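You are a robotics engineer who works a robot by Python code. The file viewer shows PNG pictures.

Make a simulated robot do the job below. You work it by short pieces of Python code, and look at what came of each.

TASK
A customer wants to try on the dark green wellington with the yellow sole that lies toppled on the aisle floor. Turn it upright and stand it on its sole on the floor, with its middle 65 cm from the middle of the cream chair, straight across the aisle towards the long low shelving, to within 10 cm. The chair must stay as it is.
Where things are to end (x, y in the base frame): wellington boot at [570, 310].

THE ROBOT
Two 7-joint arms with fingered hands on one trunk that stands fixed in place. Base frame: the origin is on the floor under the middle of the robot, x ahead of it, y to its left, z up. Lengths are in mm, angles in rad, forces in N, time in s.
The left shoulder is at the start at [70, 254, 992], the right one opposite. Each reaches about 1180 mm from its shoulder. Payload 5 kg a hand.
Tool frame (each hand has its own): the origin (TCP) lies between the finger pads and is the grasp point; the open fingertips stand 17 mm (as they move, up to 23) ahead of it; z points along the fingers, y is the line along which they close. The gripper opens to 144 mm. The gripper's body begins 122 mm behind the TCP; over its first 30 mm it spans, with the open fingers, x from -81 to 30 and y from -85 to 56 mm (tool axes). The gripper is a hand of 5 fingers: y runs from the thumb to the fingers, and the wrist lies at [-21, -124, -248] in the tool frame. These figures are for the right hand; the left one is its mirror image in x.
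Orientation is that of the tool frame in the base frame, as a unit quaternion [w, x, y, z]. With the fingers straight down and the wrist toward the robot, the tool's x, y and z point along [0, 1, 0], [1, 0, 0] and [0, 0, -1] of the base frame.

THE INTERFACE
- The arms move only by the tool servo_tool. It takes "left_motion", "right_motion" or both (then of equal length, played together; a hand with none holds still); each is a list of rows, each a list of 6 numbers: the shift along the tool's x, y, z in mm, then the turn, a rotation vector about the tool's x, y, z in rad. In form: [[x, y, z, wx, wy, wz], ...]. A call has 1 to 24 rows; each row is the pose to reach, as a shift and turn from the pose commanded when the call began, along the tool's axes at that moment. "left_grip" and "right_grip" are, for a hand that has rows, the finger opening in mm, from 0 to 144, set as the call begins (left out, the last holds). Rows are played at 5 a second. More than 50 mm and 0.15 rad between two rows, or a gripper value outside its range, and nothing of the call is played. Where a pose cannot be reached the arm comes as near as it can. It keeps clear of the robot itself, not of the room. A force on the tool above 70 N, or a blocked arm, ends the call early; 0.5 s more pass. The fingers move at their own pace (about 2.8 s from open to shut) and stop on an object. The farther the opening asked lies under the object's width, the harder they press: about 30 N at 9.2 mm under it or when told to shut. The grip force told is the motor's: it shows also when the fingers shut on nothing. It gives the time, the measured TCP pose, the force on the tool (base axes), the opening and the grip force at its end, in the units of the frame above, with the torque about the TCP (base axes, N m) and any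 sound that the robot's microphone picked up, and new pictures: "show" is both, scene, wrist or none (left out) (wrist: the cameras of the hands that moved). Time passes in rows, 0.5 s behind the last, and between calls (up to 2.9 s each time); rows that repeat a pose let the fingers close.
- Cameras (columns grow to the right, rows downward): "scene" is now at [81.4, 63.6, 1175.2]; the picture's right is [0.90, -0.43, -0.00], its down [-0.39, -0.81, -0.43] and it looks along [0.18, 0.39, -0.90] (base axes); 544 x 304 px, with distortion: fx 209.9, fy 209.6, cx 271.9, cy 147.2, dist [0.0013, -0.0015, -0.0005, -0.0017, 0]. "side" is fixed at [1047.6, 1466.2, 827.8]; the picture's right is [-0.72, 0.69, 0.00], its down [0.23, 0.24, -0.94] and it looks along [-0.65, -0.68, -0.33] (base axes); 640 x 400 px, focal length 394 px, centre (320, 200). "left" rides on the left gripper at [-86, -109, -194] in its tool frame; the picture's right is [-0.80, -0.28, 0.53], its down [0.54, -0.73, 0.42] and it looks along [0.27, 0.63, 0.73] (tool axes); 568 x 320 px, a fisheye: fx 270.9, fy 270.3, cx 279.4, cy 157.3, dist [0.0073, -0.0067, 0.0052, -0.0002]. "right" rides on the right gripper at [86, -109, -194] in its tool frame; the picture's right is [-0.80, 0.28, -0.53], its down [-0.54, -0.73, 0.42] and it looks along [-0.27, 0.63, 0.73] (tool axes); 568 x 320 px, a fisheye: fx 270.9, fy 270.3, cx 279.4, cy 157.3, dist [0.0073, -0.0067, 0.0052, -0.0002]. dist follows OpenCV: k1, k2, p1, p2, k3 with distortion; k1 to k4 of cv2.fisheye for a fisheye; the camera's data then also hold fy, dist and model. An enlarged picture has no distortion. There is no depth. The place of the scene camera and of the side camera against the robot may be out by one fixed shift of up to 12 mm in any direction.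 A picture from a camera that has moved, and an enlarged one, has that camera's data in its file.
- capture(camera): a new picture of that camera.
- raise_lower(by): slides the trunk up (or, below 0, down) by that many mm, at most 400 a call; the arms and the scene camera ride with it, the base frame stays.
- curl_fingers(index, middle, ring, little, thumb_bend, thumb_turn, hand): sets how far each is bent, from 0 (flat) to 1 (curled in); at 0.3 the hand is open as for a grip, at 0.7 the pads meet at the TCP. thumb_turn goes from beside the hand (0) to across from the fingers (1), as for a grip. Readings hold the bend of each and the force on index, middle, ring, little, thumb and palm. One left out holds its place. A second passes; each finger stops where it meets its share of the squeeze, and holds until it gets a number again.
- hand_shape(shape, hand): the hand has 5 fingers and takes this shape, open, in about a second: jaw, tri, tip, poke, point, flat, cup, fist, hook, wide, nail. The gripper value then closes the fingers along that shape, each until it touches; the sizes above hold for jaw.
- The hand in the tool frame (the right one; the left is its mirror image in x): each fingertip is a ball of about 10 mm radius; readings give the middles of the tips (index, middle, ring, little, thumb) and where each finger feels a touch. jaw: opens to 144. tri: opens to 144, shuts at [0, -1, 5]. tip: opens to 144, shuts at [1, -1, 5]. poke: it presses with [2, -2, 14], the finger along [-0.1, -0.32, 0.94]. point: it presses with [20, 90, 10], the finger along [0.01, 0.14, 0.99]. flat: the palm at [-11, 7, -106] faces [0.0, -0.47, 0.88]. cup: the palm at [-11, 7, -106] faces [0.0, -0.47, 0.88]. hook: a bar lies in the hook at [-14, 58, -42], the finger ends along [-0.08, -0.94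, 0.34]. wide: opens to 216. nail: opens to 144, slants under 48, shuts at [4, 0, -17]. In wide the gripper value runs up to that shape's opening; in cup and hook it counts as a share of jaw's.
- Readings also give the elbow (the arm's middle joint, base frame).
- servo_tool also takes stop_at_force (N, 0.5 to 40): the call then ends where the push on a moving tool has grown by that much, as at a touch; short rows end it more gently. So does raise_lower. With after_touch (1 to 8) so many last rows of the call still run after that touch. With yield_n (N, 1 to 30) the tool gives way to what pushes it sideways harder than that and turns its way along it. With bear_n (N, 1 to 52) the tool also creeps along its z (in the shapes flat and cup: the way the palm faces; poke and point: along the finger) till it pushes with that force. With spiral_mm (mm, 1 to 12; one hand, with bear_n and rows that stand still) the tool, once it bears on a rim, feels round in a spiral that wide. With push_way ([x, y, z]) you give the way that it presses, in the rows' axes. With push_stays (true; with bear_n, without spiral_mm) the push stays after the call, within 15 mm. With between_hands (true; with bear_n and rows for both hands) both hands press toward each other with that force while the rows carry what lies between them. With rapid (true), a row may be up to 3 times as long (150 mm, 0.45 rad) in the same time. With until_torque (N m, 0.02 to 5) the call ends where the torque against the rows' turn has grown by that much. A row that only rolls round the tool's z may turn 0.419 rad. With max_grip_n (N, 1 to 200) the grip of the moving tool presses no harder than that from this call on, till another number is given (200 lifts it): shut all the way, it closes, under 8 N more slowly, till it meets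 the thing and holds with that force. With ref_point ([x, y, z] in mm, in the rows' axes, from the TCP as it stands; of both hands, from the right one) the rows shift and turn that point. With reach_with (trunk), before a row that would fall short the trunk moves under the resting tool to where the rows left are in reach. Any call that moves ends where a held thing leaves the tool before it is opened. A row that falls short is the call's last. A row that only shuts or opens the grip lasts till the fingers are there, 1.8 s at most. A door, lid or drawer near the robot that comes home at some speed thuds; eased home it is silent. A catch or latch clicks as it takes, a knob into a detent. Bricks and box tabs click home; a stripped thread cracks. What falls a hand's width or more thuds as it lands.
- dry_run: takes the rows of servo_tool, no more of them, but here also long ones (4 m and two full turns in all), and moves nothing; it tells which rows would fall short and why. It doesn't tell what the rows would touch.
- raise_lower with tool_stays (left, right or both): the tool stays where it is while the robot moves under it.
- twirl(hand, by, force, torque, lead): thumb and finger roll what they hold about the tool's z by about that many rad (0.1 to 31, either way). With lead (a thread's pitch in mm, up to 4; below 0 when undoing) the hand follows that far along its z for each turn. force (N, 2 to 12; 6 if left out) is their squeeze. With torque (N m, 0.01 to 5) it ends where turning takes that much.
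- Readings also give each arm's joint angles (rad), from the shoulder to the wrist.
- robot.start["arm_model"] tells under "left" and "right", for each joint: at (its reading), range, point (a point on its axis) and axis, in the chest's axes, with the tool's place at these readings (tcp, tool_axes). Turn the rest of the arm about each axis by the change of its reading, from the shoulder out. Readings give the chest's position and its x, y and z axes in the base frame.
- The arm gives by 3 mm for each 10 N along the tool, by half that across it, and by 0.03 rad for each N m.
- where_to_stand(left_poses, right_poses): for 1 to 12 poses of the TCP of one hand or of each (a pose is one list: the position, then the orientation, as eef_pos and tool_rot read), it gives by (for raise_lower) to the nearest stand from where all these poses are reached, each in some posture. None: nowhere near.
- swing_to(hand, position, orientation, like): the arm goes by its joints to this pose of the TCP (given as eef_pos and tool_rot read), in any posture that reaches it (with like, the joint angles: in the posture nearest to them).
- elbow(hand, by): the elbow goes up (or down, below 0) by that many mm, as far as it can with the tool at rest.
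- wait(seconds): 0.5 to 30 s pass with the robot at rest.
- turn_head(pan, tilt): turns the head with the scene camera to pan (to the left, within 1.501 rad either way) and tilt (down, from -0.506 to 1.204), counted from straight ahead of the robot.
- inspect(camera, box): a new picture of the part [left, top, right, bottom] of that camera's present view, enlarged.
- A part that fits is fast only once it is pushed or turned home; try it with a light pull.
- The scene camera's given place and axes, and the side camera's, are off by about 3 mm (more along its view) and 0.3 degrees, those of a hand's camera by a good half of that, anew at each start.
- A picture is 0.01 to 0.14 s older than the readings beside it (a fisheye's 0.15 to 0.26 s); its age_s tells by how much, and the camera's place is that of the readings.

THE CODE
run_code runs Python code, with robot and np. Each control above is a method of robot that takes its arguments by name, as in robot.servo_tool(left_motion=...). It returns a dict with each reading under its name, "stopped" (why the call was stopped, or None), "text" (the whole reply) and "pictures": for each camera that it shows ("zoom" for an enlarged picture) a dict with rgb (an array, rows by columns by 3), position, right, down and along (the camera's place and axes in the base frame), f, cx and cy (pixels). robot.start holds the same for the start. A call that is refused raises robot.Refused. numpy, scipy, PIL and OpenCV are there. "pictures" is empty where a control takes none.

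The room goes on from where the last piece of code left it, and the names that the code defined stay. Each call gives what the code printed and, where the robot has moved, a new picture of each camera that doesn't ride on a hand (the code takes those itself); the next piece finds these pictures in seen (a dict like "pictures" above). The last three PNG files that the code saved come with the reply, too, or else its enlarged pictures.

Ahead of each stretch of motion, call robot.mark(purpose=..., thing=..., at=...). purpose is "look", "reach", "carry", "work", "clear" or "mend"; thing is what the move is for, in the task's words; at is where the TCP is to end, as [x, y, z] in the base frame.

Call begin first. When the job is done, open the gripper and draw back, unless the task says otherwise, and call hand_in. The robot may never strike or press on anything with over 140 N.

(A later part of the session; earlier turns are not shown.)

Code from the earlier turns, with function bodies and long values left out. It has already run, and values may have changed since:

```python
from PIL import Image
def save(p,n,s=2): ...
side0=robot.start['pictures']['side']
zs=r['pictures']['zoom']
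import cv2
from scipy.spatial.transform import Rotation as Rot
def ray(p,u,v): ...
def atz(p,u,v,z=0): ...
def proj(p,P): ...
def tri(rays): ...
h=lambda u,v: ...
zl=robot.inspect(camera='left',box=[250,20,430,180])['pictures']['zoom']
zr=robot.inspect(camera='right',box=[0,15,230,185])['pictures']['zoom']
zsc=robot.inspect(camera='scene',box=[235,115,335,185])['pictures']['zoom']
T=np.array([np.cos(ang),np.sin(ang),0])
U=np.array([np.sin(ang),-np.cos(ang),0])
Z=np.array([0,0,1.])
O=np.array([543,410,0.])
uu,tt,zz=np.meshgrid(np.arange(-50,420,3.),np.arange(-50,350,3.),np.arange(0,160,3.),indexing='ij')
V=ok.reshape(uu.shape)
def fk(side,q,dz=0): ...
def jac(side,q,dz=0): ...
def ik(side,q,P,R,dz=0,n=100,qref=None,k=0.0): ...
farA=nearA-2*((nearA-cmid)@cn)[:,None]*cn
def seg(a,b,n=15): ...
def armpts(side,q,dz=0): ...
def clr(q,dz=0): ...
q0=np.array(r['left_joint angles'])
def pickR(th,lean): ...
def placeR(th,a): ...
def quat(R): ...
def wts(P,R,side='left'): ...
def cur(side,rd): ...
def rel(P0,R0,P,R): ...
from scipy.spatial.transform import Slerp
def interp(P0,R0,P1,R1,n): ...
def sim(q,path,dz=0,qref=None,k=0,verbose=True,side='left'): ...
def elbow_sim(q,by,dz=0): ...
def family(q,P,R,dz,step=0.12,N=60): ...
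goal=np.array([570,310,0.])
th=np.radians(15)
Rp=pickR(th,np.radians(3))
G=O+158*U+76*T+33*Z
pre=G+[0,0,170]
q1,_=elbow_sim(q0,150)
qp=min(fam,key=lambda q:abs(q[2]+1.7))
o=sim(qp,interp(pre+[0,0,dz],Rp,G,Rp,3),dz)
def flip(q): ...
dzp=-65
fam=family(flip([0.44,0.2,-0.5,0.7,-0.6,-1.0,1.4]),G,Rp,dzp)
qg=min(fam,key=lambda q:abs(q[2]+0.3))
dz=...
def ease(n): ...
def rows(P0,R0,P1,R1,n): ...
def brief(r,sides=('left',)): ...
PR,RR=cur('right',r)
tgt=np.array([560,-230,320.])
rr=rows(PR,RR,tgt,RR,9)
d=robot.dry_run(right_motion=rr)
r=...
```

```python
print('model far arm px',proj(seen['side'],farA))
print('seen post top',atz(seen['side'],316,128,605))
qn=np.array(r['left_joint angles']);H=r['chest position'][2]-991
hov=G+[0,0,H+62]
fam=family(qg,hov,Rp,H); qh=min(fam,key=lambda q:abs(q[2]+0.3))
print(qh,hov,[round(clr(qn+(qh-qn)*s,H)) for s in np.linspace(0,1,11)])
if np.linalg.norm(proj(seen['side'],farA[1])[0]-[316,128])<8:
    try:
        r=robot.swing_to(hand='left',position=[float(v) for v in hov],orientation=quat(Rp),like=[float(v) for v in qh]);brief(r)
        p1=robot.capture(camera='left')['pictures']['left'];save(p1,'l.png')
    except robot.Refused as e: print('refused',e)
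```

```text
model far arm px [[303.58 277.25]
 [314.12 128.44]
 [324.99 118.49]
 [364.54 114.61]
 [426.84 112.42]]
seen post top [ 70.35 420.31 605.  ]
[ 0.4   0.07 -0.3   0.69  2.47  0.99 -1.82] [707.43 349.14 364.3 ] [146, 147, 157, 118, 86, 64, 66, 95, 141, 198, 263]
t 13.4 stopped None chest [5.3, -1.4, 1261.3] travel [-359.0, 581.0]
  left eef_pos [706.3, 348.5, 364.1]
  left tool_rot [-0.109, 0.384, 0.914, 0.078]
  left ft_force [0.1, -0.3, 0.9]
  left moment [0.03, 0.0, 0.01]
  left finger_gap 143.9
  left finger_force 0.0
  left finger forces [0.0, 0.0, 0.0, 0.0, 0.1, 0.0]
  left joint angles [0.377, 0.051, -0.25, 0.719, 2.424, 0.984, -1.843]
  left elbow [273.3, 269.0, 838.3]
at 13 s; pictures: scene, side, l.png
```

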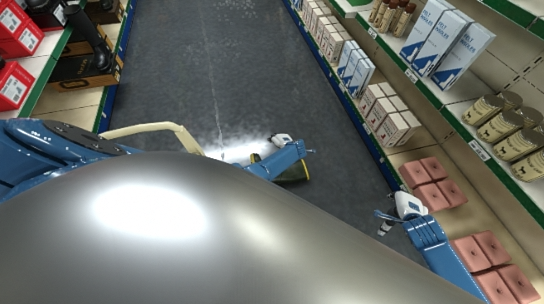

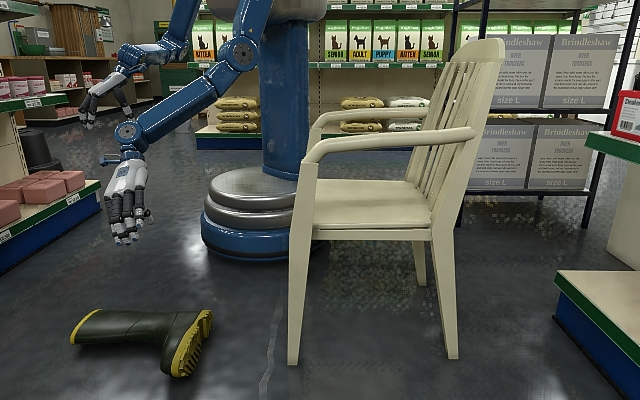

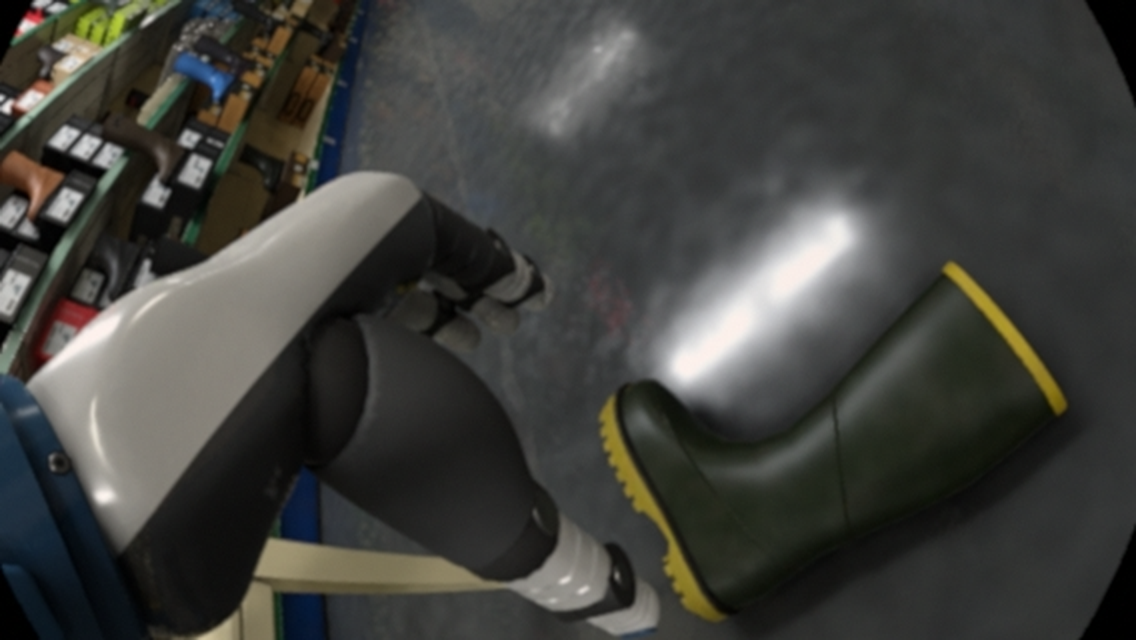

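```python
def ut(P): return np.array([(P-O)@U,(P-O)@T,P[2]])
print('cam',ut(np.array(p1['position'])))
for n,uv in dict(topf=(948,262),topb=(1066,410),f1=(890,336),f2=(836,392),f3=(800,422),f4=(770,438),f5=(740,442),f6=(710,432),b1=(980,478),b2=(915,510),b3=(850,538),b4=(800,566),b5=(740,608),heel=(712,620),heelb=(690,610),toe=(612,398),toeb=(601,415)).items():
    print(n,ut(atz(p1,*h(*uv),z=48)))
z1=robot.inspect(camera='left',box=[285,115,545,320])['pictures']['zoom']
# triangulate rim ends and the small tag at the back
print('rim front',[ut(x) if i==0 else x for i,x in enumerate(tri([ray(p1,*h(950,266)),ray(zs,73,213),ray(zl,288,136),ray(zsc,367,106)]))])
print('rim back',[ut(x) if i==0 else x for i,x in enumerate(tri([ray(p1,*h(1062,409)),ray(zl,465,123),ray(zr,463,515),ray(zsc,401,205)]))])
print('tag',[ut(x) if i==0 else x for i,x in enumerate(tri([ray(zl,381,326),ray(zr,329,520),ray(zsc,248,224)]))])
print('seam front',[ut(x) if i==0 else x for i,x in enumerate(tri([ray(p1,*h(834,393)),ray(zs,252,204),ray(zl,258,252),ray(zsc,272,134)]))])
```

```text
cam [290.12 -41.75 523.2 ]
topf [359.93 168.81  48.  ]
topb [360.36   0.21  48.  ]
f1 [274.76 152.47  48.  ]
f2 [204.08 143.15  48.  ]
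f3 [159.7  140.99  48.  ]
f4 [125.73 145.94  48.  ]
f5 [ 95.77 161.31  48.  ]
f6 [ 70.53 190.55  48.  ]
b1 [271.72   1.57  48.  ]
b2 [211.98  11.39  48.  ]
b3 [150.65  21.59  48.  ]
b4 [97.48 22.45 48.  ]
b5 [24.54 12.88 48.  ]
heel [-9.38 13.88 48.  ]
heelb [-29.65  33.26  48.  ]
toe [-29.27 306.71  48.  ]
toeb [-53.62 297.29  48.  ]
rim front [array([363.1 , 164.6 ,  43.96]), [4.1, 1.9, 5.0, 8.0]]
rim back [array([366.93,   3.56,  22.21]), [5.4, 3.9, 4.7, 8.7]]
tag [array([145.13,  17.82,  23.61]), [5.2, 2.1, 5.9]]
seam front [array([209.61, 144.72,  47.19]), [7.8, 4.8, 5.5, 7.9]]
at 13 s; pictures: 042_zoom.png
```

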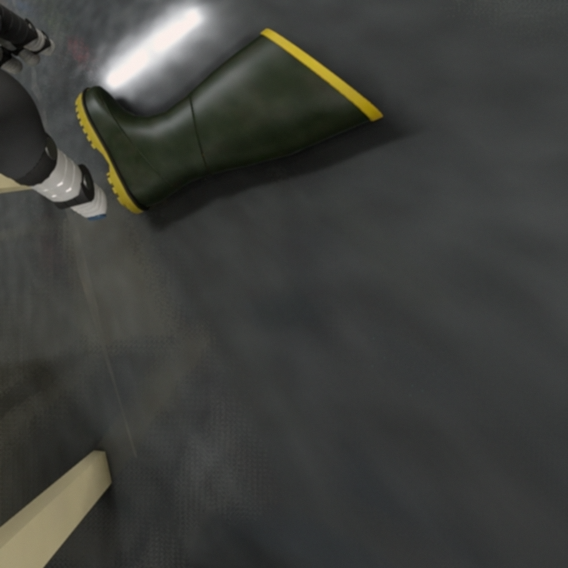

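```python
def tips(r,side='left'):
    P,R=cur(side,r);return np.array(r[side+'_fingertips'])@R.T+P
def mark_pts(p,pts,name,s=2,rad=None):
    im=cv2.resize(p['rgb'],None,fx=s,fy=s,interpolation=cv2.INTER_CUBIC)
    for X,q in zip(pts,proj(p,pts)):
        c=tuple(int(round(v)) for v in (q+.5)*s-.5)
        rp=2 if rad is None else int(rad*p['f']*s/np.linalg.norm(X-p['position']))
        cv2.circle(im,c,rp,(255,0,0),1)
    Image.fromarray(im).save(name)
zt=robot.inspect(camera='side',box=[80,185,190,255])['pictures']['zoom']
mark_pts(zt,tips(r),'t.png',2,10)
zs2=robot.inspect(camera='side',box=[60,290,220,390])['pictures']['zoom'];save(zs2,'zs2.png',2)
z1=robot.inspect(camera='left',box=[330,170,470,310])['pictures']['zoom'];save(z1,'z1.png',2)
```

```text
at 13 s; pictures: t.png, zs2.png, z1.png
```

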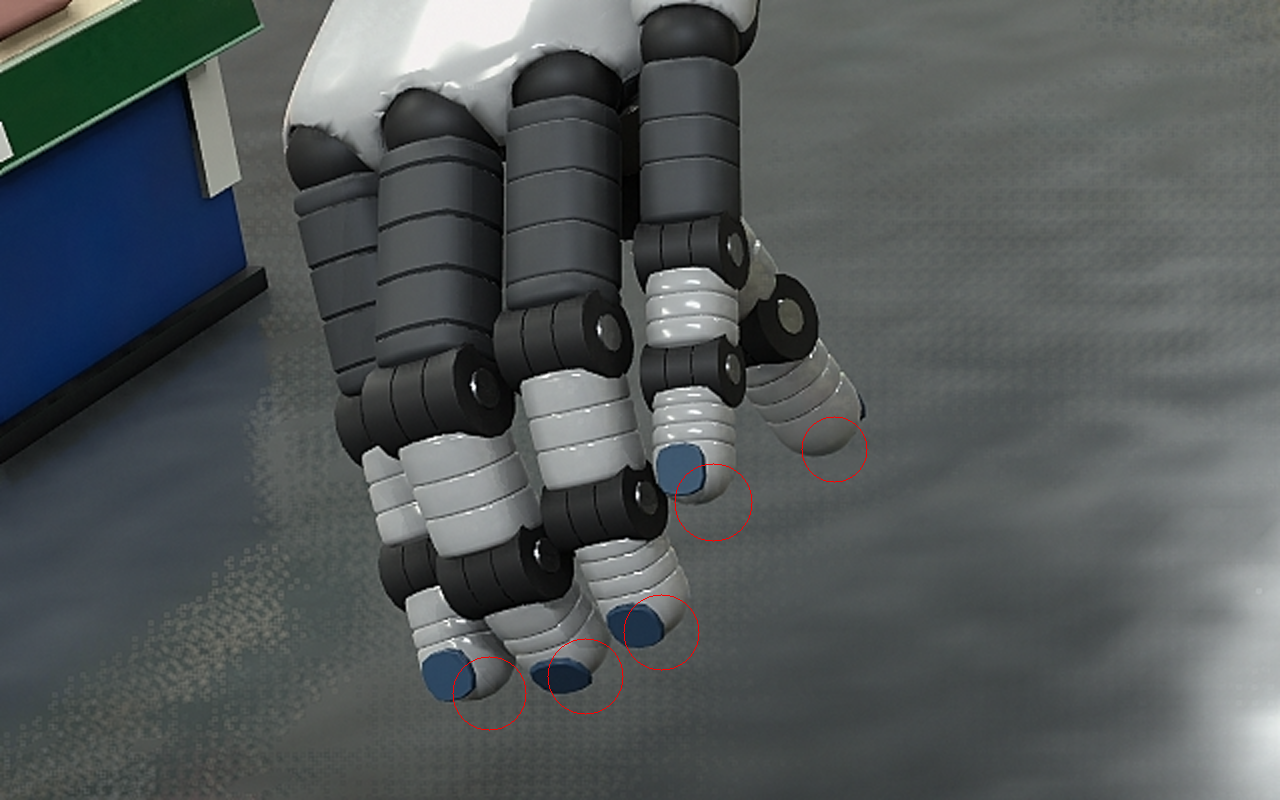

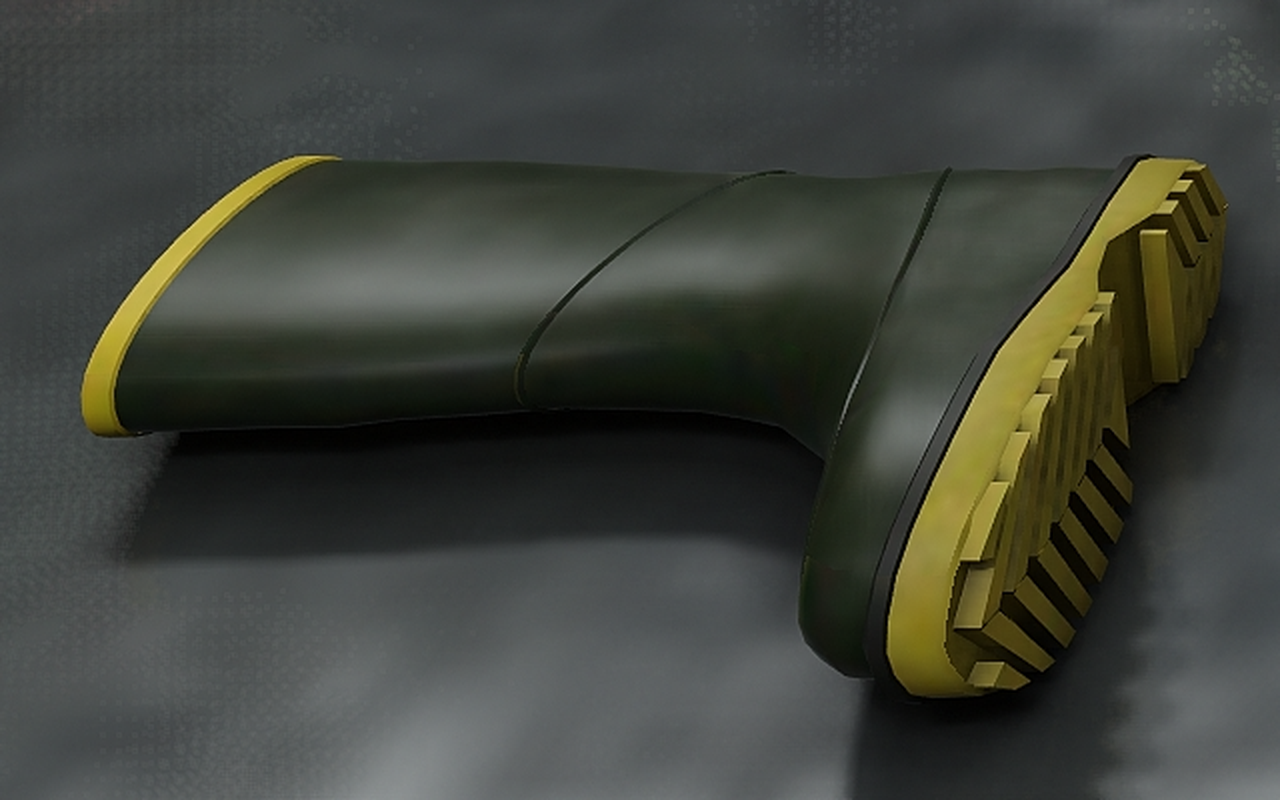

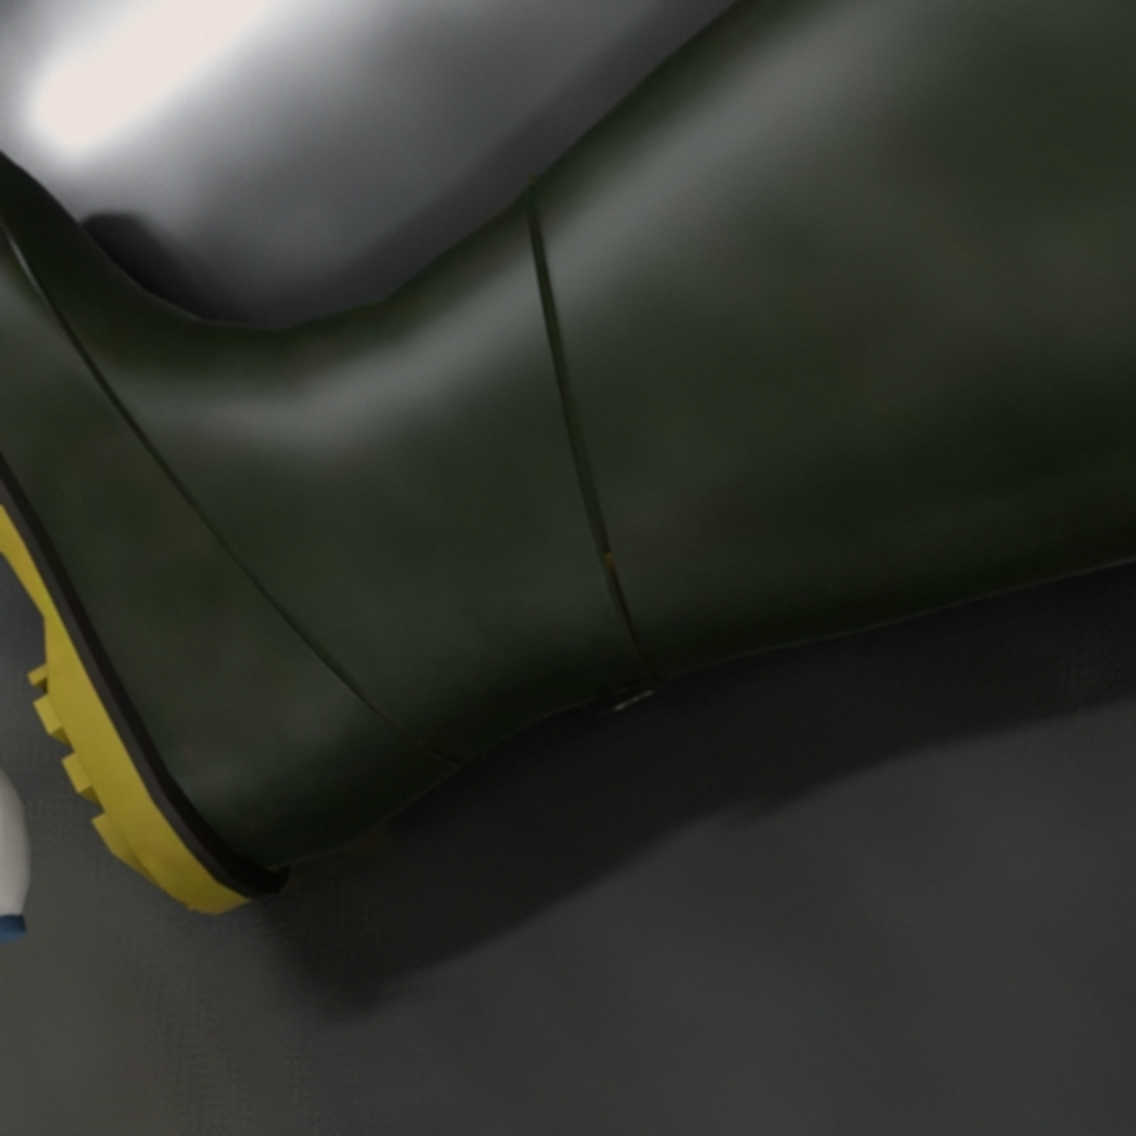

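```python
from scipy.optimize import least_squares
shift=9*np.array(side0['down'])+4.7*np.array(side0['right'])
def cor(p):
    q=dict(p);q['position']=np.array(p['position'])+shift;return q
def H2(l): return [h(*x) for x in l]
sil=[(cor(zs2),H2([(340,160),(500,163),(700,173),(780,174),(850,179),(950,170),(1100,169)])),
     (cor(zs2),H2([(140,433),(350,425),(450,414),(540,408),(680,409),(780,426)])),
     (z1,H2([(735,0),(650,75),(530,185),(470,238),(390,298),(280,329),(200,318)])),
     (z1,H2([(1136,558),(850,634),(750,654),(655,683),(540,720),(460,766),(350,840)])),
     (zl,[(286,140),(280,165),(268,200),(257,254),(247,295),(228,326)]),
     (zl,[(464,130),(455,160),(430,220),(400,280),(383,318),(368,360),(360,410)]),
     (zr,[(265,428),(295,444),(330,450),(365,450),(410,448),(440,448)]),
     (zr,[(458,518),(400,519),(330,521),(270,527),(225,533)]),
     (cor(zsc),[(195,138),(220,144),(245,141),(272,133),(310,121),(362,107)]),
     (cor(zsc),[(396,207),(350,214),(300,219),(250,223),(215,231),(185,241)])]
for u_ in (130,160,190,250,320):
    L=[]
    for p,pl_ in sil:
        pts=np.array([ut(atz(p,*x,z=36)) for x in pl_]);pts=pts[np.argsort(pts[:,0])]
        t_=np.interp(u_,pts[:,0],pts[:,1]);c=ut(np.array(p['position']))
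        sl=(np.interp(u_+10,pts[:,0],pts[:,1])-np.interp(u_-10,pts[:,0],pts[:,1]))/20
        a=np.array([t_,36]);b=np.array([c[1]-sl*(c[0]-u_),c[2]]);d=(b-a)/np.linalg.norm(b-a);L.append((a,np.array([d[1],-d[0]])))
    def res(x):
        e1=np.array([np.cos(x[4]),np.sin(x[4])]);e2=np.array([-e1[1],e1[0]])
        return [abs((a-x[:2])@n)-np.hypot(x[2]*(n@e1),x[3]*(n@e2)) for a,n in L]
    s=least_squares(res,[78,36,60,35,0.05]);print(u_,s.x,np.round(s.fun,1))
print('tag',[ut(x) if i==0 else x for i,x in enumerate(tri([ray(zl,381,326),ray(zr,329,520),ray(cor(zsc),248,224),ray(z1,*h(634,700))]))])
print('rim front',[ut(x) if i==0 else x for i,x in enumerate(tri([ray(p1,*h(950,266)),ray(cor(zs2),*h(98,400)),ray(zl,288,136),ray(cor(zsc),367,106)]))])
print('rim back',[ut(x) if i==0 else x for i,x in enumerate(tri([ray(p1,*h(1062,409)),ray(zl,465,123),ray(zr,463,515),ray(cor(zsc),401,205)]))])
```

```text
130 [81.6  32.13 62.12 42.18  0.27] [ 1.  -1.   4.  -1.5  6.5 -5.9 -1.2  1.1 -9.1  6. ]
160 [77.65 33.93 60.36 41.46  0.28] [ 0.4 -0.4  4.4 -0.5  3.6 -6.4 -1.4  0.6 -6.6  6.2]
190 [78.37 34.31 65.94 33.65  0.12] [ 0.5 -0.5  2.5 -1.   5.5 -6.4 -0.4 -0.1 -7.5  7.3]
250 [80.05 33.89 75.93 24.73  0.05] [ 0.5 -0.5  2.6 -0.8  5.4 -4.7  0.5 -2.4 -8.4  7.7]
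320 [80.69 30.7  76.79 44.82  0.27] [ 0.2 -0.2  3.3  0.7  4.5 -3.6  0.3 -3.5 -8.   6.4]
tag [array([141.1 ,  16.15,  28.1 ]), [5.2, 2.0, 7.5, 3.2]]
rim front [array([359.5 , 163.5 ,  43.77]), [2.7, 0.2, 5.7, 8.3]]
rim back [array([364.17,   2.82,  23.54]), [3.6, 4.0, 6.3, 9.8]]
at 13 s; pictures: none, as the robot has not moved
```

```python
G=O+158*U+78*T+30*Z
robot.mark(purpose='reach',thing='wellington boot',at=[float(v) for v in G.round()])
r=robot.hand_shape(shape='wide',hand='left');print(r['left_fingertips'],r['left_finger_gap'])
r=robot.raise_lower(by=-300);brief(r)
print([ut(x) for x in tips(r)])
p2=robot.capture(camera='left')['pictures']['left'];save(p2,'l.png')
zs3=robot.inspect(camera='side',box=[50,240,270,390])['pictures']['zoom'];save(zs3,'zs3.png',2)
```

```text
[[-7.7, 116.1, -21.9], [16.7, 112.1, -19.8], [39.3, 113.0, -24.3], [65.1, 110.1, -54.6], [-0.2, -119.2, -23.4]] 211.5
t 18.6 stopped None chest [4.3, -1.0, 962.8] travel [-59.0, 881.0]
  left eef_pos [706.3, 350.0, 64.5]
  left tool_rot [-0.111, 0.383, 0.914, 0.077]
  left ft_force [-0.2, -0.1, -0.1]
  left moment [0.01, 0.02, -0.01]
  left finger_gap 215.6
  left finger_force 0.1
  left finger forces [0.0, 0.0, 0.0, 0.0, 0.0, 0.0]
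  left joint angles [0.386, 0.049, -0.255, 0.705, 2.426, 0.981, -1.838]
  left elbow [275.3, 266.3, 542.0]
[array([171.71, 192.9 ,  93.12]), array([147.02, 192.47,  98.37]), array([125.84, 192.84, 108.93]), array([107.77, 183.15, 143.72]), array([162.52, -45.49,  80.67])]
at 19 s; pictures: scene, side, l.png, zs3.png
```

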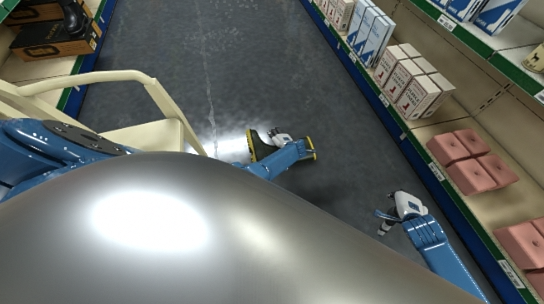

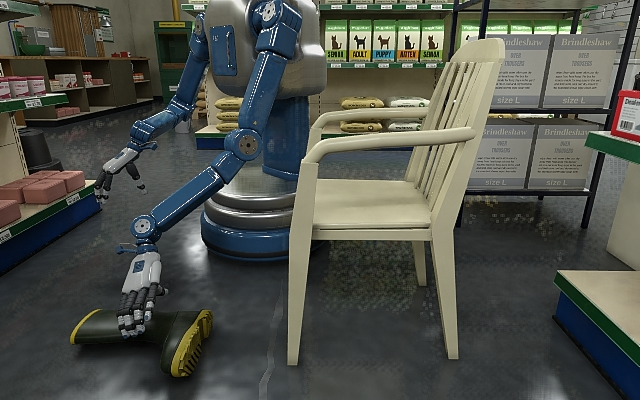

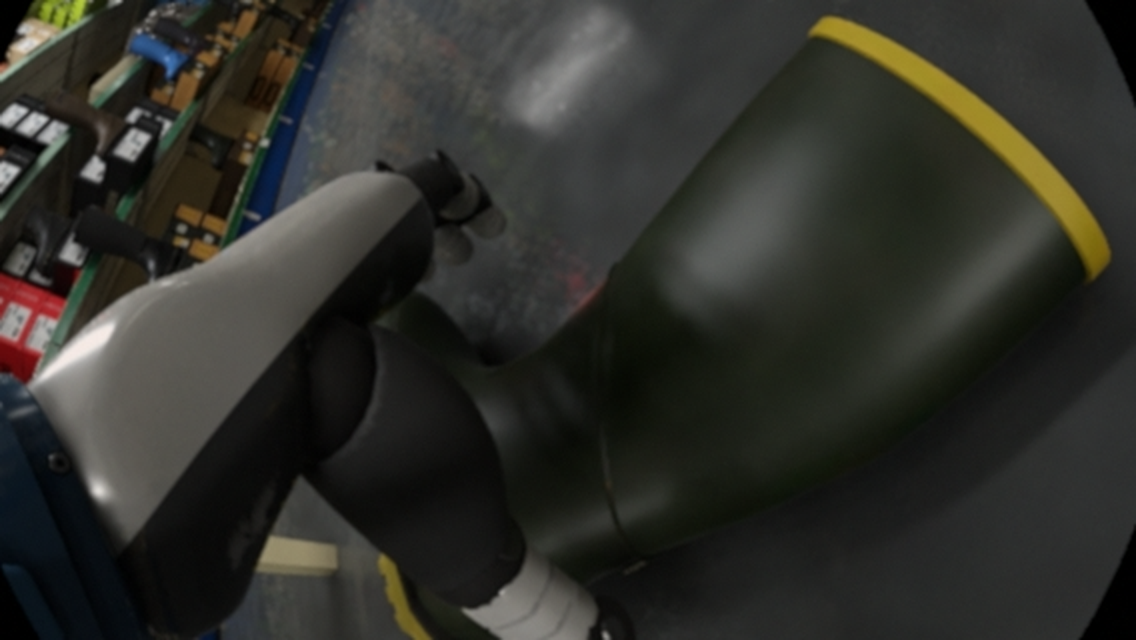

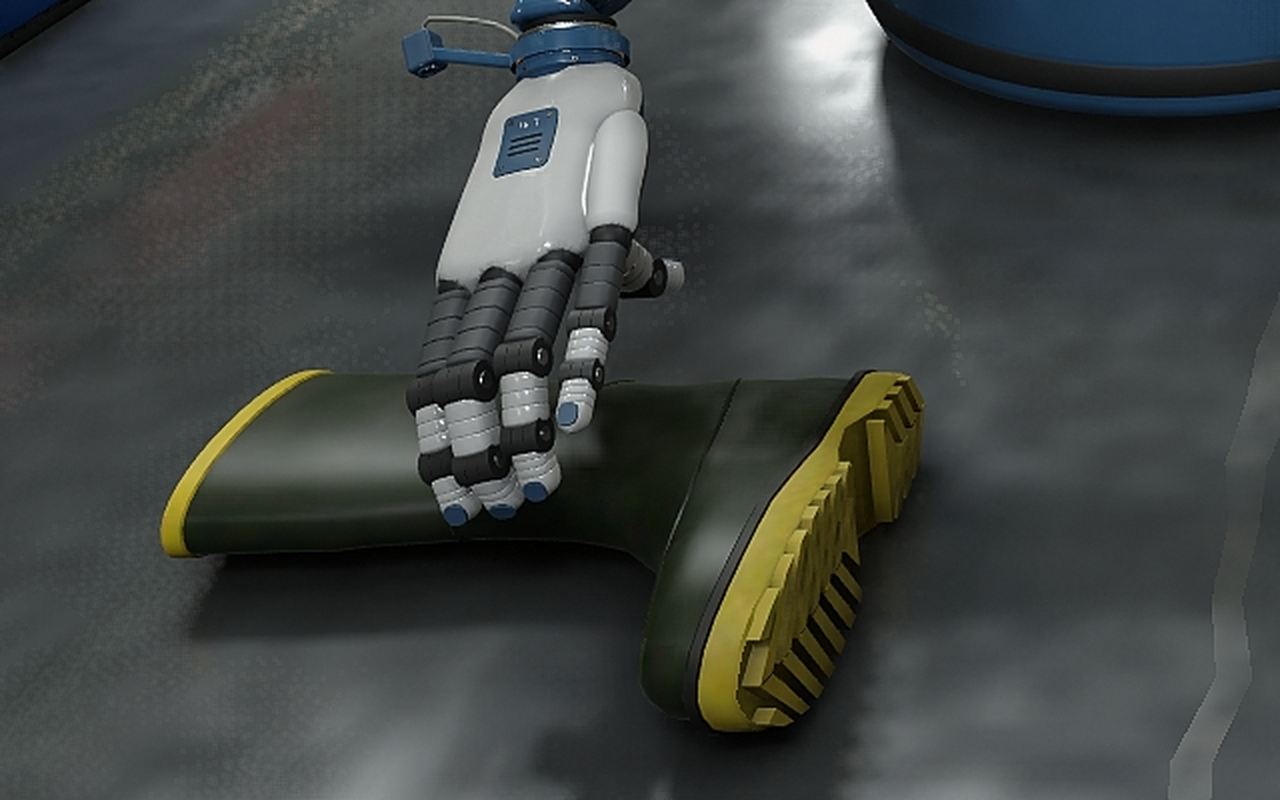

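```python
f=lambda rs:[ut(x) if i==0 else x for i,x in enumerate(tri(rs))]
print('tag',f([ray(zl,381,326),ray(z1,*h(634,700)),ray(p2,*h(634,569))]))
print('tag2',f([ray(z1,*h(634,700)),ray(p2,*h(634,569))]))
print('seam spot',f([ray(z1,*h(610,558)),ray(p2,*h(608,487))]))
print('rim back',f([ray(p1,*h(1062,409)),ray(zl,465,123),ray(p2,*h(1098,266))]))
sil2=[s for s in sil if s[0] is z1 or s[0] is zl]+sil[:2]+[(p2,H2([(808,36),(740,112),(680,187),(615,267),(575,318),(530,354),(490,366)])),(p2,H2([(1086,282),(950,400),(850,466),(750,517),(645,558),(590,580)]))]
for u_ in (145,160,190,250,320):
    L=[]
    for p,pl_ in sil2:
        pts=np.array([ut(atz(p,*x,z=36)) for x in pl_]);pts=pts[np.argsort(pts[:,0])]
        t_=np.interp(u_,pts[:,0],pts[:,1]);c=ut(np.array(p['position']))
        sl=(np.interp(u_+10,pts[:,0],pts[:,1])-np.interp(u_-10,pts[:,0],pts[:,1]))/20
        a=np.array([t_,36]);b=np.array([c[1]-sl*(c[0]-u_),c[2]]);d=(b-a)/np.linalg.norm(b-a);L.append((a,np.array([d[1],-d[0]])))
    s=least_squares(res,[78,36,60,35,0.05]);print(u_,s.x,np.round(s.fun,1))
P,R=cur('left',r)
Rg=pickR(th,np.radians(5))
print(robot.dry_run(left_motion=rows(P,R,G,Rg,4))['text'])
```

```text
tag [array([140.26,  18.38,  33.25]), [1.1, 0.6, 0.5]]
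tag2 [array([140.11,  17.96,  32.65]), [0.1, 0.1]]
seam spot [array([164.38,  45.05,  62.54]), [0.2, 0.2]]
rim back [array([360.39,   5.04,  28.38]), [0.6, 0.3, 0.7]]
145 [82.36 37.18 61.31 37.55  0.16] [-1.6  1.6  2.1 -1.5 -0.6  0.5 -0.6  0.2]
160 [81.49 38.2  63.12 31.57  0.05] [-1.   0.5  1.6 -0.8 -0.3  0.2 -0.6  0.4]
190 [81.62 38.31 67.48 26.85  0.04] [-2.   0.9  1.5 -1.3 -0.5  0.4  0.5  0.5]
250 [82.88 37.13 76.21 25.25  0.06] [-1.6  2.   1.  -1.1 -0.6  0.4  0.6 -0.6]
320 [83.8  33.98 78.86 37.51  0.14] [-1.3  1.3  1.3 -0.5 -0.3  0.2 -0.1 -0.6]
every row is in reach
left fingertips at the last pose, as now bent (base frame): [[804.0, 419.0, 61.0], [787.0, 436.0, 67.0], [772.0, 451.0, 78.0], [752.0, 458.0, 111.0], [627.0, 261.0, 42.0]]
at 19 s; pictures: scene, side
```

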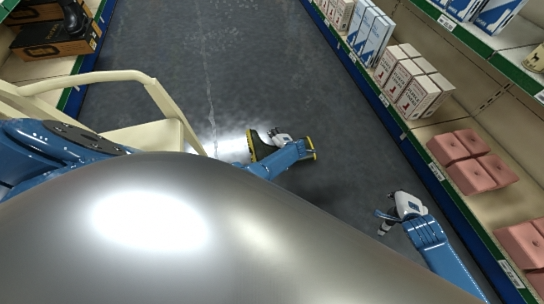

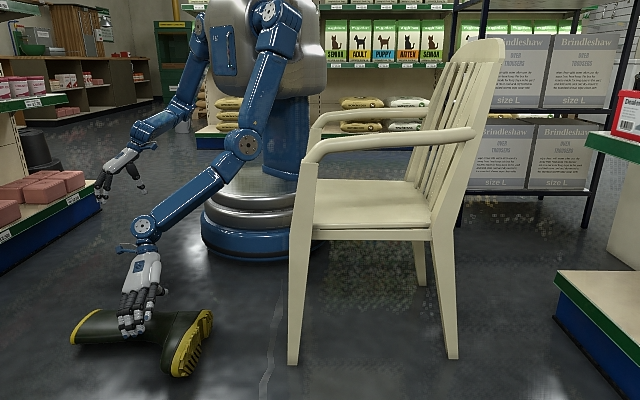

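```python
G=O+158*U+81*T+27*Z; Rg=pickR(th,np.radians(4))
robot.mark(purpose='reach',thing='wellington boot',at=[float(v) for v in G.round()])
r=robot.servo_tool(left_motion=rows(P,R,G,Rg,5),left_grip=160,stop_at_force=15);brief(r)
print([ut(x).round() for x in tips(r)])
if r['stopped'] is None:
    r=robot.servo_tool(left_motion=[[0]*6]*3,left_grip=0);brief(r)
    print([ut(x).round() for x in tips(r)]); print(r['text'])
p3=robot.capture(camera='left')['pictures']['left'];save(p3,'l.png')
zs3=robot.inspect(camera='side',box=[50,250,270,390])['pictures']['zoom'];save(zs3,'zs3.png',2)
```

```text
t 21.4 stopped None chest [3.1, -0.4, 961.5] travel [-59.0, 881.0]
  left eef_pos [714.0, 353.0, 26.7]
  left tool_rot [-0.106, 0.383, 0.914, 0.078]
  left ft_force [0.4, -0.5, 0.3]
  left moment [-0.01, 0.03, 0.0]
  left finger_gap 158.9
  left finger_force 0.0
  left finger forces [0.0, 0.0, 0.0, 0.1, 0.1, 0.1]
  left joint angles [0.538, 0.01, -0.276, 0.325, 2.309, 0.82, -1.623]
  left elbow [341.7, 249.1, 577.1]
  left joints allow a turn about the tool's z of [0.698, 0.0]
[array([169., 173.,  30.]), array([144., 173.,  36.]), array([123., 173.,  46.]), array([109., 168.,  79.]), array([161.,  -7.,  23.])]
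t 23.5 stopped None chest [3.1, -1.3, 961.9] travel [-59.0, 881.0]
  left eef_pos [713.6, 353.3, 27.6]
  left tool_rot [-0.104, 0.389, 0.912, 0.082]
  left ft_force [1.9, 3.6, 6.6]
  left moment [0.11, -0.24, -0.24]
  left finger_gap 132.1
  left finger_force 30.1
  left finger forces [27.7, 5.8, 1.6, 2.5, 30.4, 0.0]
  left joint angles [0.536, 0.012, -0.281, 0.326, 2.3, 0.813, -1.62]
  left elbow [339.6, 247.3, 574.8]
  left_mean force [0.85, 0.83, 2.28]
  left_touch [[-11.1, 66.6, -13.9], [16.1, 60.7, 1.0], [43.0, 72.1, 2.1], [64.2, 72.9, -20.5], [-1.8, -65.0, -7.7]]
  right_mean force [-0.12, 0.05, 0.01]
  left joints allow a turn about the tool's z of [0.698, 0.0]
[array([167., 167.,  28.]), array([144., 151.,  30.]), array([122., 163.,  42.]), array([108., 159.,  72.]), array([157.,   7.,  20.])]
clock: 23.5
left_eef_pos: [713.6, 353.3, 27.6]
left_tool_rot: [-0.104, 0.389, 0.912, 0.082]
left_ft_force: [1.9, 3.6, 6.6]
left_mean force: [0.85, 0.83, 2.28]
left_moment: [0.11, -0.24, -0.24]
left_finger_gap: 132.1
left_finger_force: 30.1
left_shape: wide
left_bend: [0.28, 0.38, 0.32, 0.32, 0.22, 0.93]
left_finger forces: [27.7, 5.8, 1.6, 2.5, 30.4, 0.0]
left_fingertips: [[-7.6, 83.5, 3.8], [15.1, 67.4, 6.3], [39.3, 79.6, 1.2], [60.7, 78.1, -24.6], [0.8, -76.6, 3.1]]
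left_touch: [[-11.1, 66.6, -13.9], [16.1, 60.7, 1.0], [43.0, 72.1, 2.1], [64.2, 72.9, -20.5], [-1.8, -65.0, -7.7]]
left_joint angles: [0.536, 0.012, -0.281, 0.326, 2.3, 0.813, -1.62]
left_elbow: [339.6, 247.3, 574.8]
right_eef_pos: [558.6, -230.1, 289.3]
right_tool_rot: [-0.001, 0.707, 0.707, -0.001]
right_ft_force: [-0.8, -0.7, 0.6]
right_mean force: [-0.12, 0.05, 0.01]
right_moment: [-0.02, 0.01, 0.01]
right_finger_gap: 143.7
right_finger_force: 0.0
right_shape: jaw
right_bend: [0.3, 0.3, 0.3, 0.3, 0.3, 0.97]
right_finger forces: [0.0, 0.0, 0.0, 0.0, 0.0, 0.0]
right_fingertips: [[9.2, 81.8, 4.7], [-16.6, 82.9, 6.8], [-39.6, 83.5, 0.3], [-61.2, 79.8, -27.6], [0.1, -83.2, 3.2]]
right_joint angles: [0.052, 0.71, -0.705, 1.97, 0.052, -1.08, 0.929]
right_elbow: [115.5, -543.9, 594.9]
left joints allow a turn about the tool's z of: [0.698, 0.0]
trunk travel left (down, up): [-59.0, 881.0]
chest position: [3.1, -1.3, 961.9]
chest axes: [[1.0, 0.0002, -0.0037], [-0.0002, 1.0, 0.001], [0.0037, -0.001, 1.0]]
head pan, tilt: [0.548, 1.002]
at 23 s; pictures: scene, side, l.png, zs3.png
```

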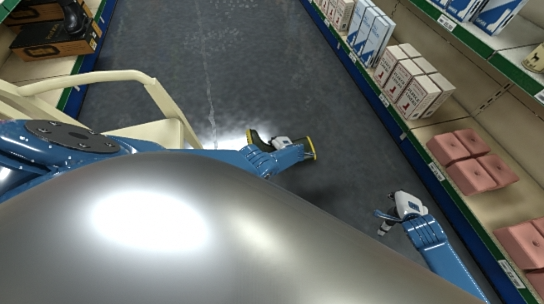

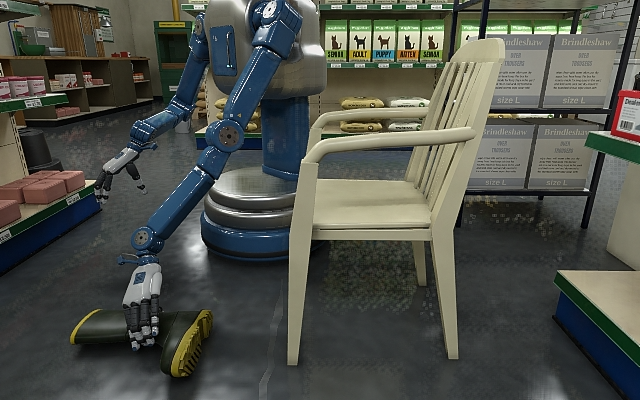

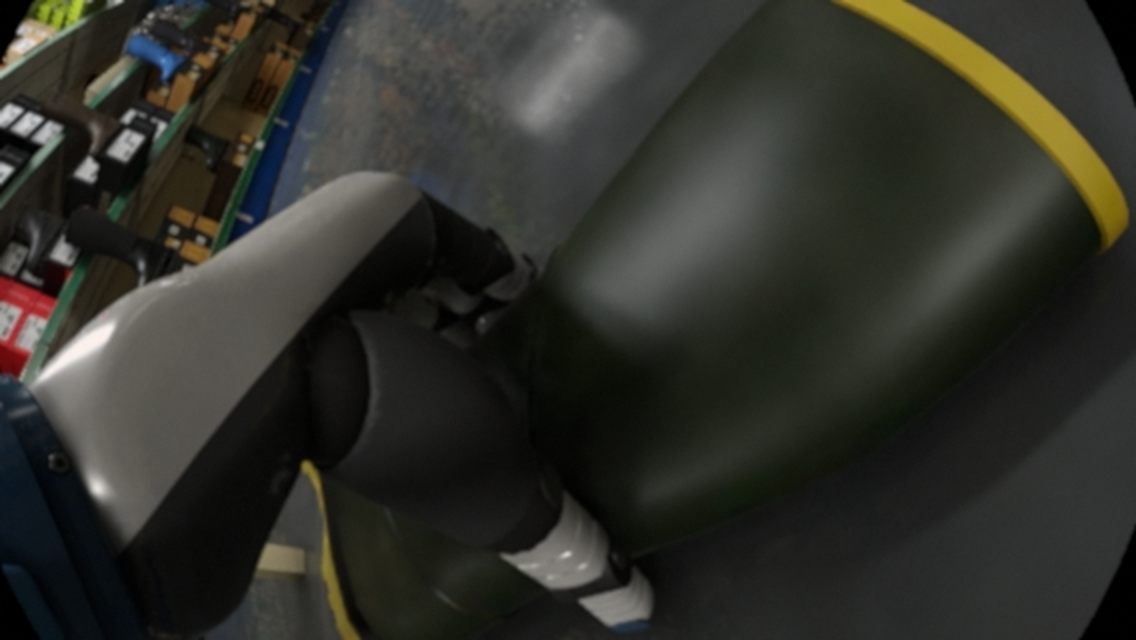

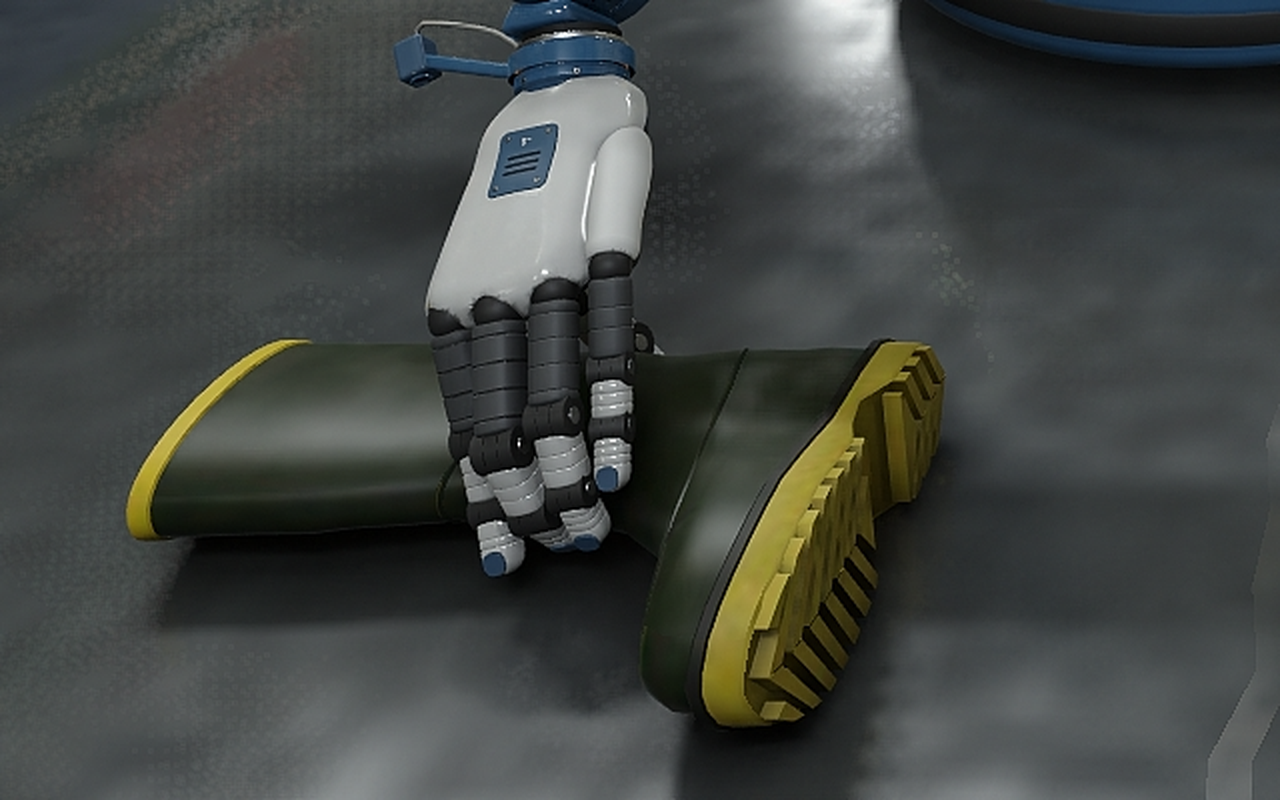

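```python
Pg,Rgm=cur('left',r)
robot.mark(purpose='carry',thing='wellington boot',at=[599,260,180])
r=robot.raise_lower(by=100);brief(r)
p4=robot.capture(camera='left')['pictures']['left'];save(p4,'l.png')
zs4=robot.inspect(camera='side',box=[40,230,280,390])['pictures']['zoom'];save(zs4,'zs4.png',2)
```

```text
t 25.4 stopped None chest [5.3, 0.1, 1062.4] travel [-159.0, 781.0]
  left eef_pos [713.7, 352.4, 125.8]
  left tool_rot [-0.105, 0.385, 0.914, 0.078]
  left ft_force [0.8, -0.5, -9.5]
  left moment [-0.43, 0.03, 0.02]
  left finger_gap 130.9
  left finger_force 29.8
  left finger forces [24.6, 9.2, 1.4, 0.4, 31.2, 0.1]
  left joint angles [0.538, 0.016, -0.307, 0.323, 2.335, 0.819, -1.614]
  left elbow [338.1, 248.4, 679.4]
  left_touch [[-10.7, 65.0, -13.3], [15.3, 60.3, 0.9], [43.3, 70.0, 3.0], None, [-1.8, -65.4, -7.9]]
at 25 s; pictures: scene, side, l.png, zs4.png
```

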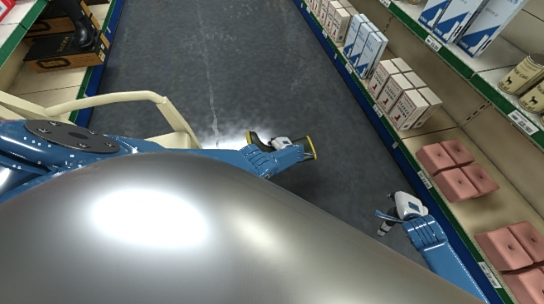

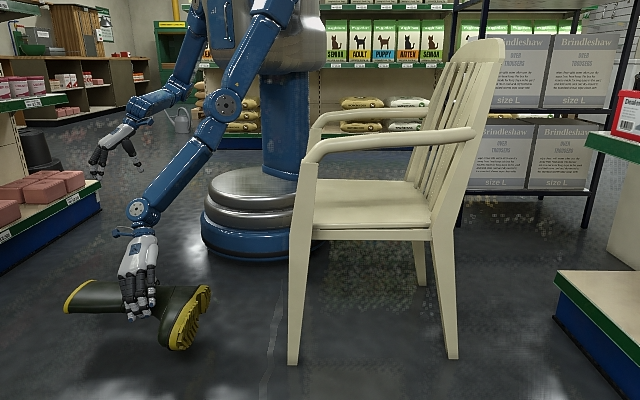

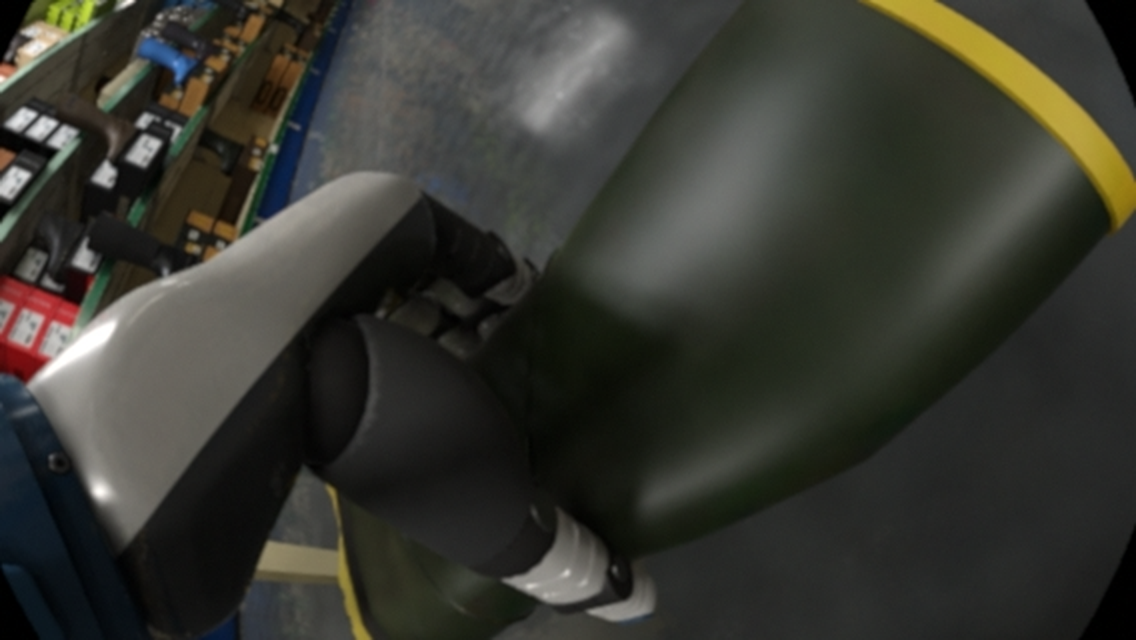

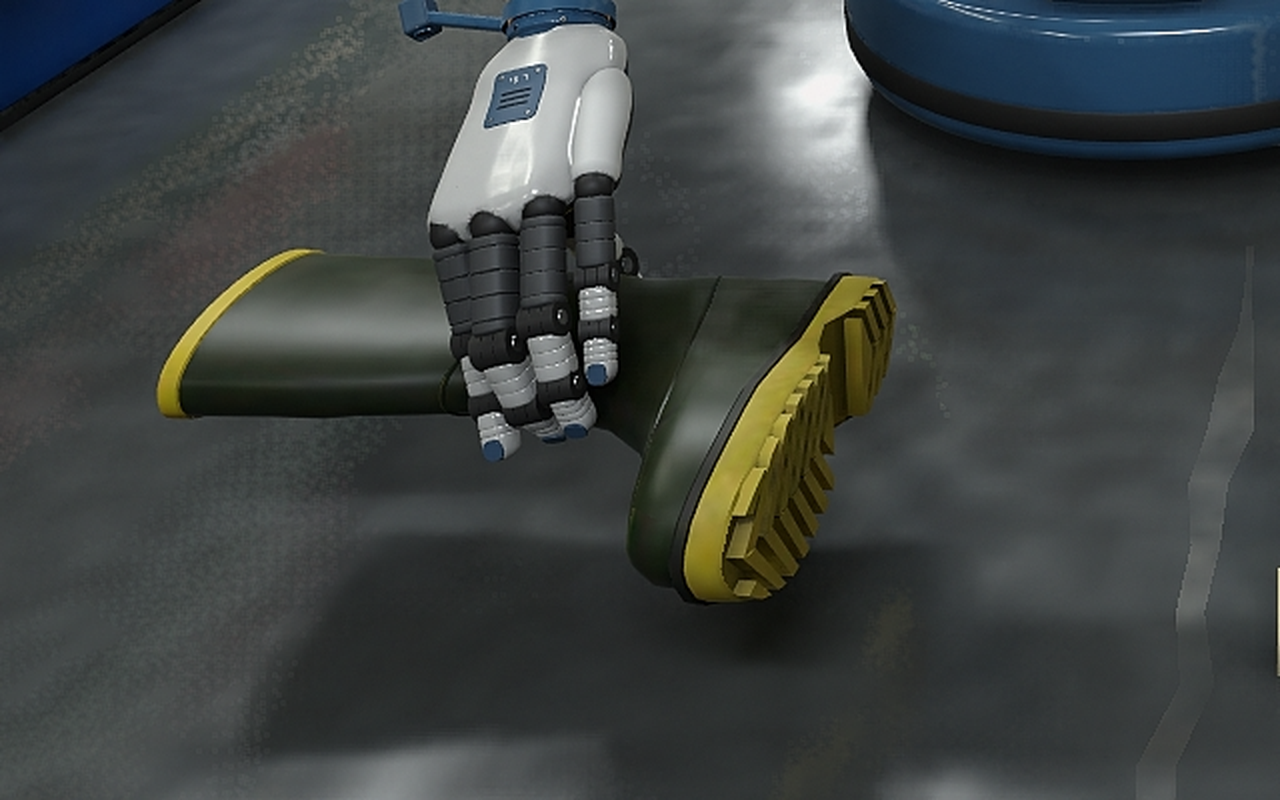

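```python
Pall=O+uu[V][:,None]*U+tt[V][:,None]*T+zz[V][:,None]*Z
keep=(Pall[:,2]<95)
Bw=Pall[keep][::23]+3*T
Bt=(Rot.from_rotvec(-T*np.radians(4)).apply(Bw-G))@Rgm     # boot points in tool frame
P,R=cur('left',r);dz=r['chest position'][2]-991;qn=np.array(r['left_joint angles'])
print('top end z now',(Bt@R.T+P)[ut(Bw[0])[0]<1e9][:, :].reshape(-1,3)[np.argmax((Bw-O)@U)])
a=np.radians(28);the=np.radians(18)
Rq=placeR(the,a);zh=np.array([np.cos(a),np.sin(a),0])
Pq=goal-55*Rq[:,1]+10*zh+[0,0,255];print(Pq)
n=22;sl=Slerp([0,1],Rot.from_matrix([R,Rq]));path=[]
for s in ease(n):
    s=min(s,1);Pp=P+(Pq-P)*s;Pp[2]=P[2]+(Pq[2]-P[2])*(1-(1-s)**1.5);path.append((Pp,sl(s).as_matrix()))
o=sim(qn,path,dz,verbose=False)
for i in range(0,n,3):
    Pp,Rr=path[i];B=Bt@Rr.T+Pp;fm=family(o[i],Pp,Rr,dz,step=0.25,N=16);w=fk('left',o[i],dz)[2]
    print(i,Pp.round(),o[i],'elb',w[3].round(),'wr',w[5].round(),'clr',round(clr(o[i],dz)),'worst',round(min(clr(q,dz) for q in fm)),'floor',B[:,2].min().round(),'rmin',np.hypot(B[:,0],B[:,1]).min().round())
turn=[rel(P,R,*x) for x in path]
print(robot.dry_run(left_motion=turn)['text'])
```

```text
top end z now [889.31 192.55 118.61]
[604.65 266.13 255.  ]
0 [711. 351. 130.] [ 0.52  0.02 -0.31  0.36  2.33  0.83 -1.58] elb [330. 251. 673.] wr [635. 224. 366.] clr 214 worst 212 floor 86.0 rmin 684.0
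3 [700. 342. 149.] [ 0.33  0.05 -0.29  0.7   2.31  0.92 -1.49] elb [254. 266. 632.] wr [599. 213. 375.] clr 148 worst 140 floor 82.0 rmin 656.0
6 [684. 329. 175.] [ 0.2   0.05 -0.28  0.91  2.19  0.98 -1.22] elb [194. 267. 611.] wr [553. 193. 379.] clr 109 worst 89 floor 75.0 rmin 624.0
9 [666. 314. 201.] [ 0.1   0.03 -0.29  1.01  2.03  1.04 -0.84] elb [149. 255. 600.] wr [508. 164. 374.] clr 99 worst 61 floor 68.0 rmin 602.0
12 [646. 299. 224.] [ 0.05 -0.01 -0.3   1.02  1.86  1.13 -0.44] elb [127. 236. 597.] wr [473. 128. 360.] clr 110 worst 58 floor 67.0 rmin 589.0
15 [628. 285. 242.] [ 0.05 -0.06 -0.32  0.95  1.74  1.25 -0.05] elb [127. 213. 599.] wr [454.  92. 342.] clr 131 worst 80 floor 70.0 rmin 588.0
18 [614. 273. 252.] [ 0.09 -0.11 -0.32  0.83  1.67  1.35  0.26] elb [143. 190. 604.] wr [448.  62. 324.] clr 155 worst 111 floor 74.0 rmin 591.0
21 [605. 266. 255.] [ 0.13 -0.15 -0.32  0.71  1.65  1.42  0.47] elb [163. 173. 610.] wr [449.  42. 311.] clr 174 worst 139 floor 72.0 rmin 593.0
every row is in reach
left fingertips at the last pose, as now bent (base frame): [[570.0, 340.0, 262.0], [574.0, 324.0, 239.0], [557.0, 328.0, 219.0], [531.0, 311.0, 205.0], [644.0, 199.0, 253.0]]
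at 25 s; pictures: scene, side
```

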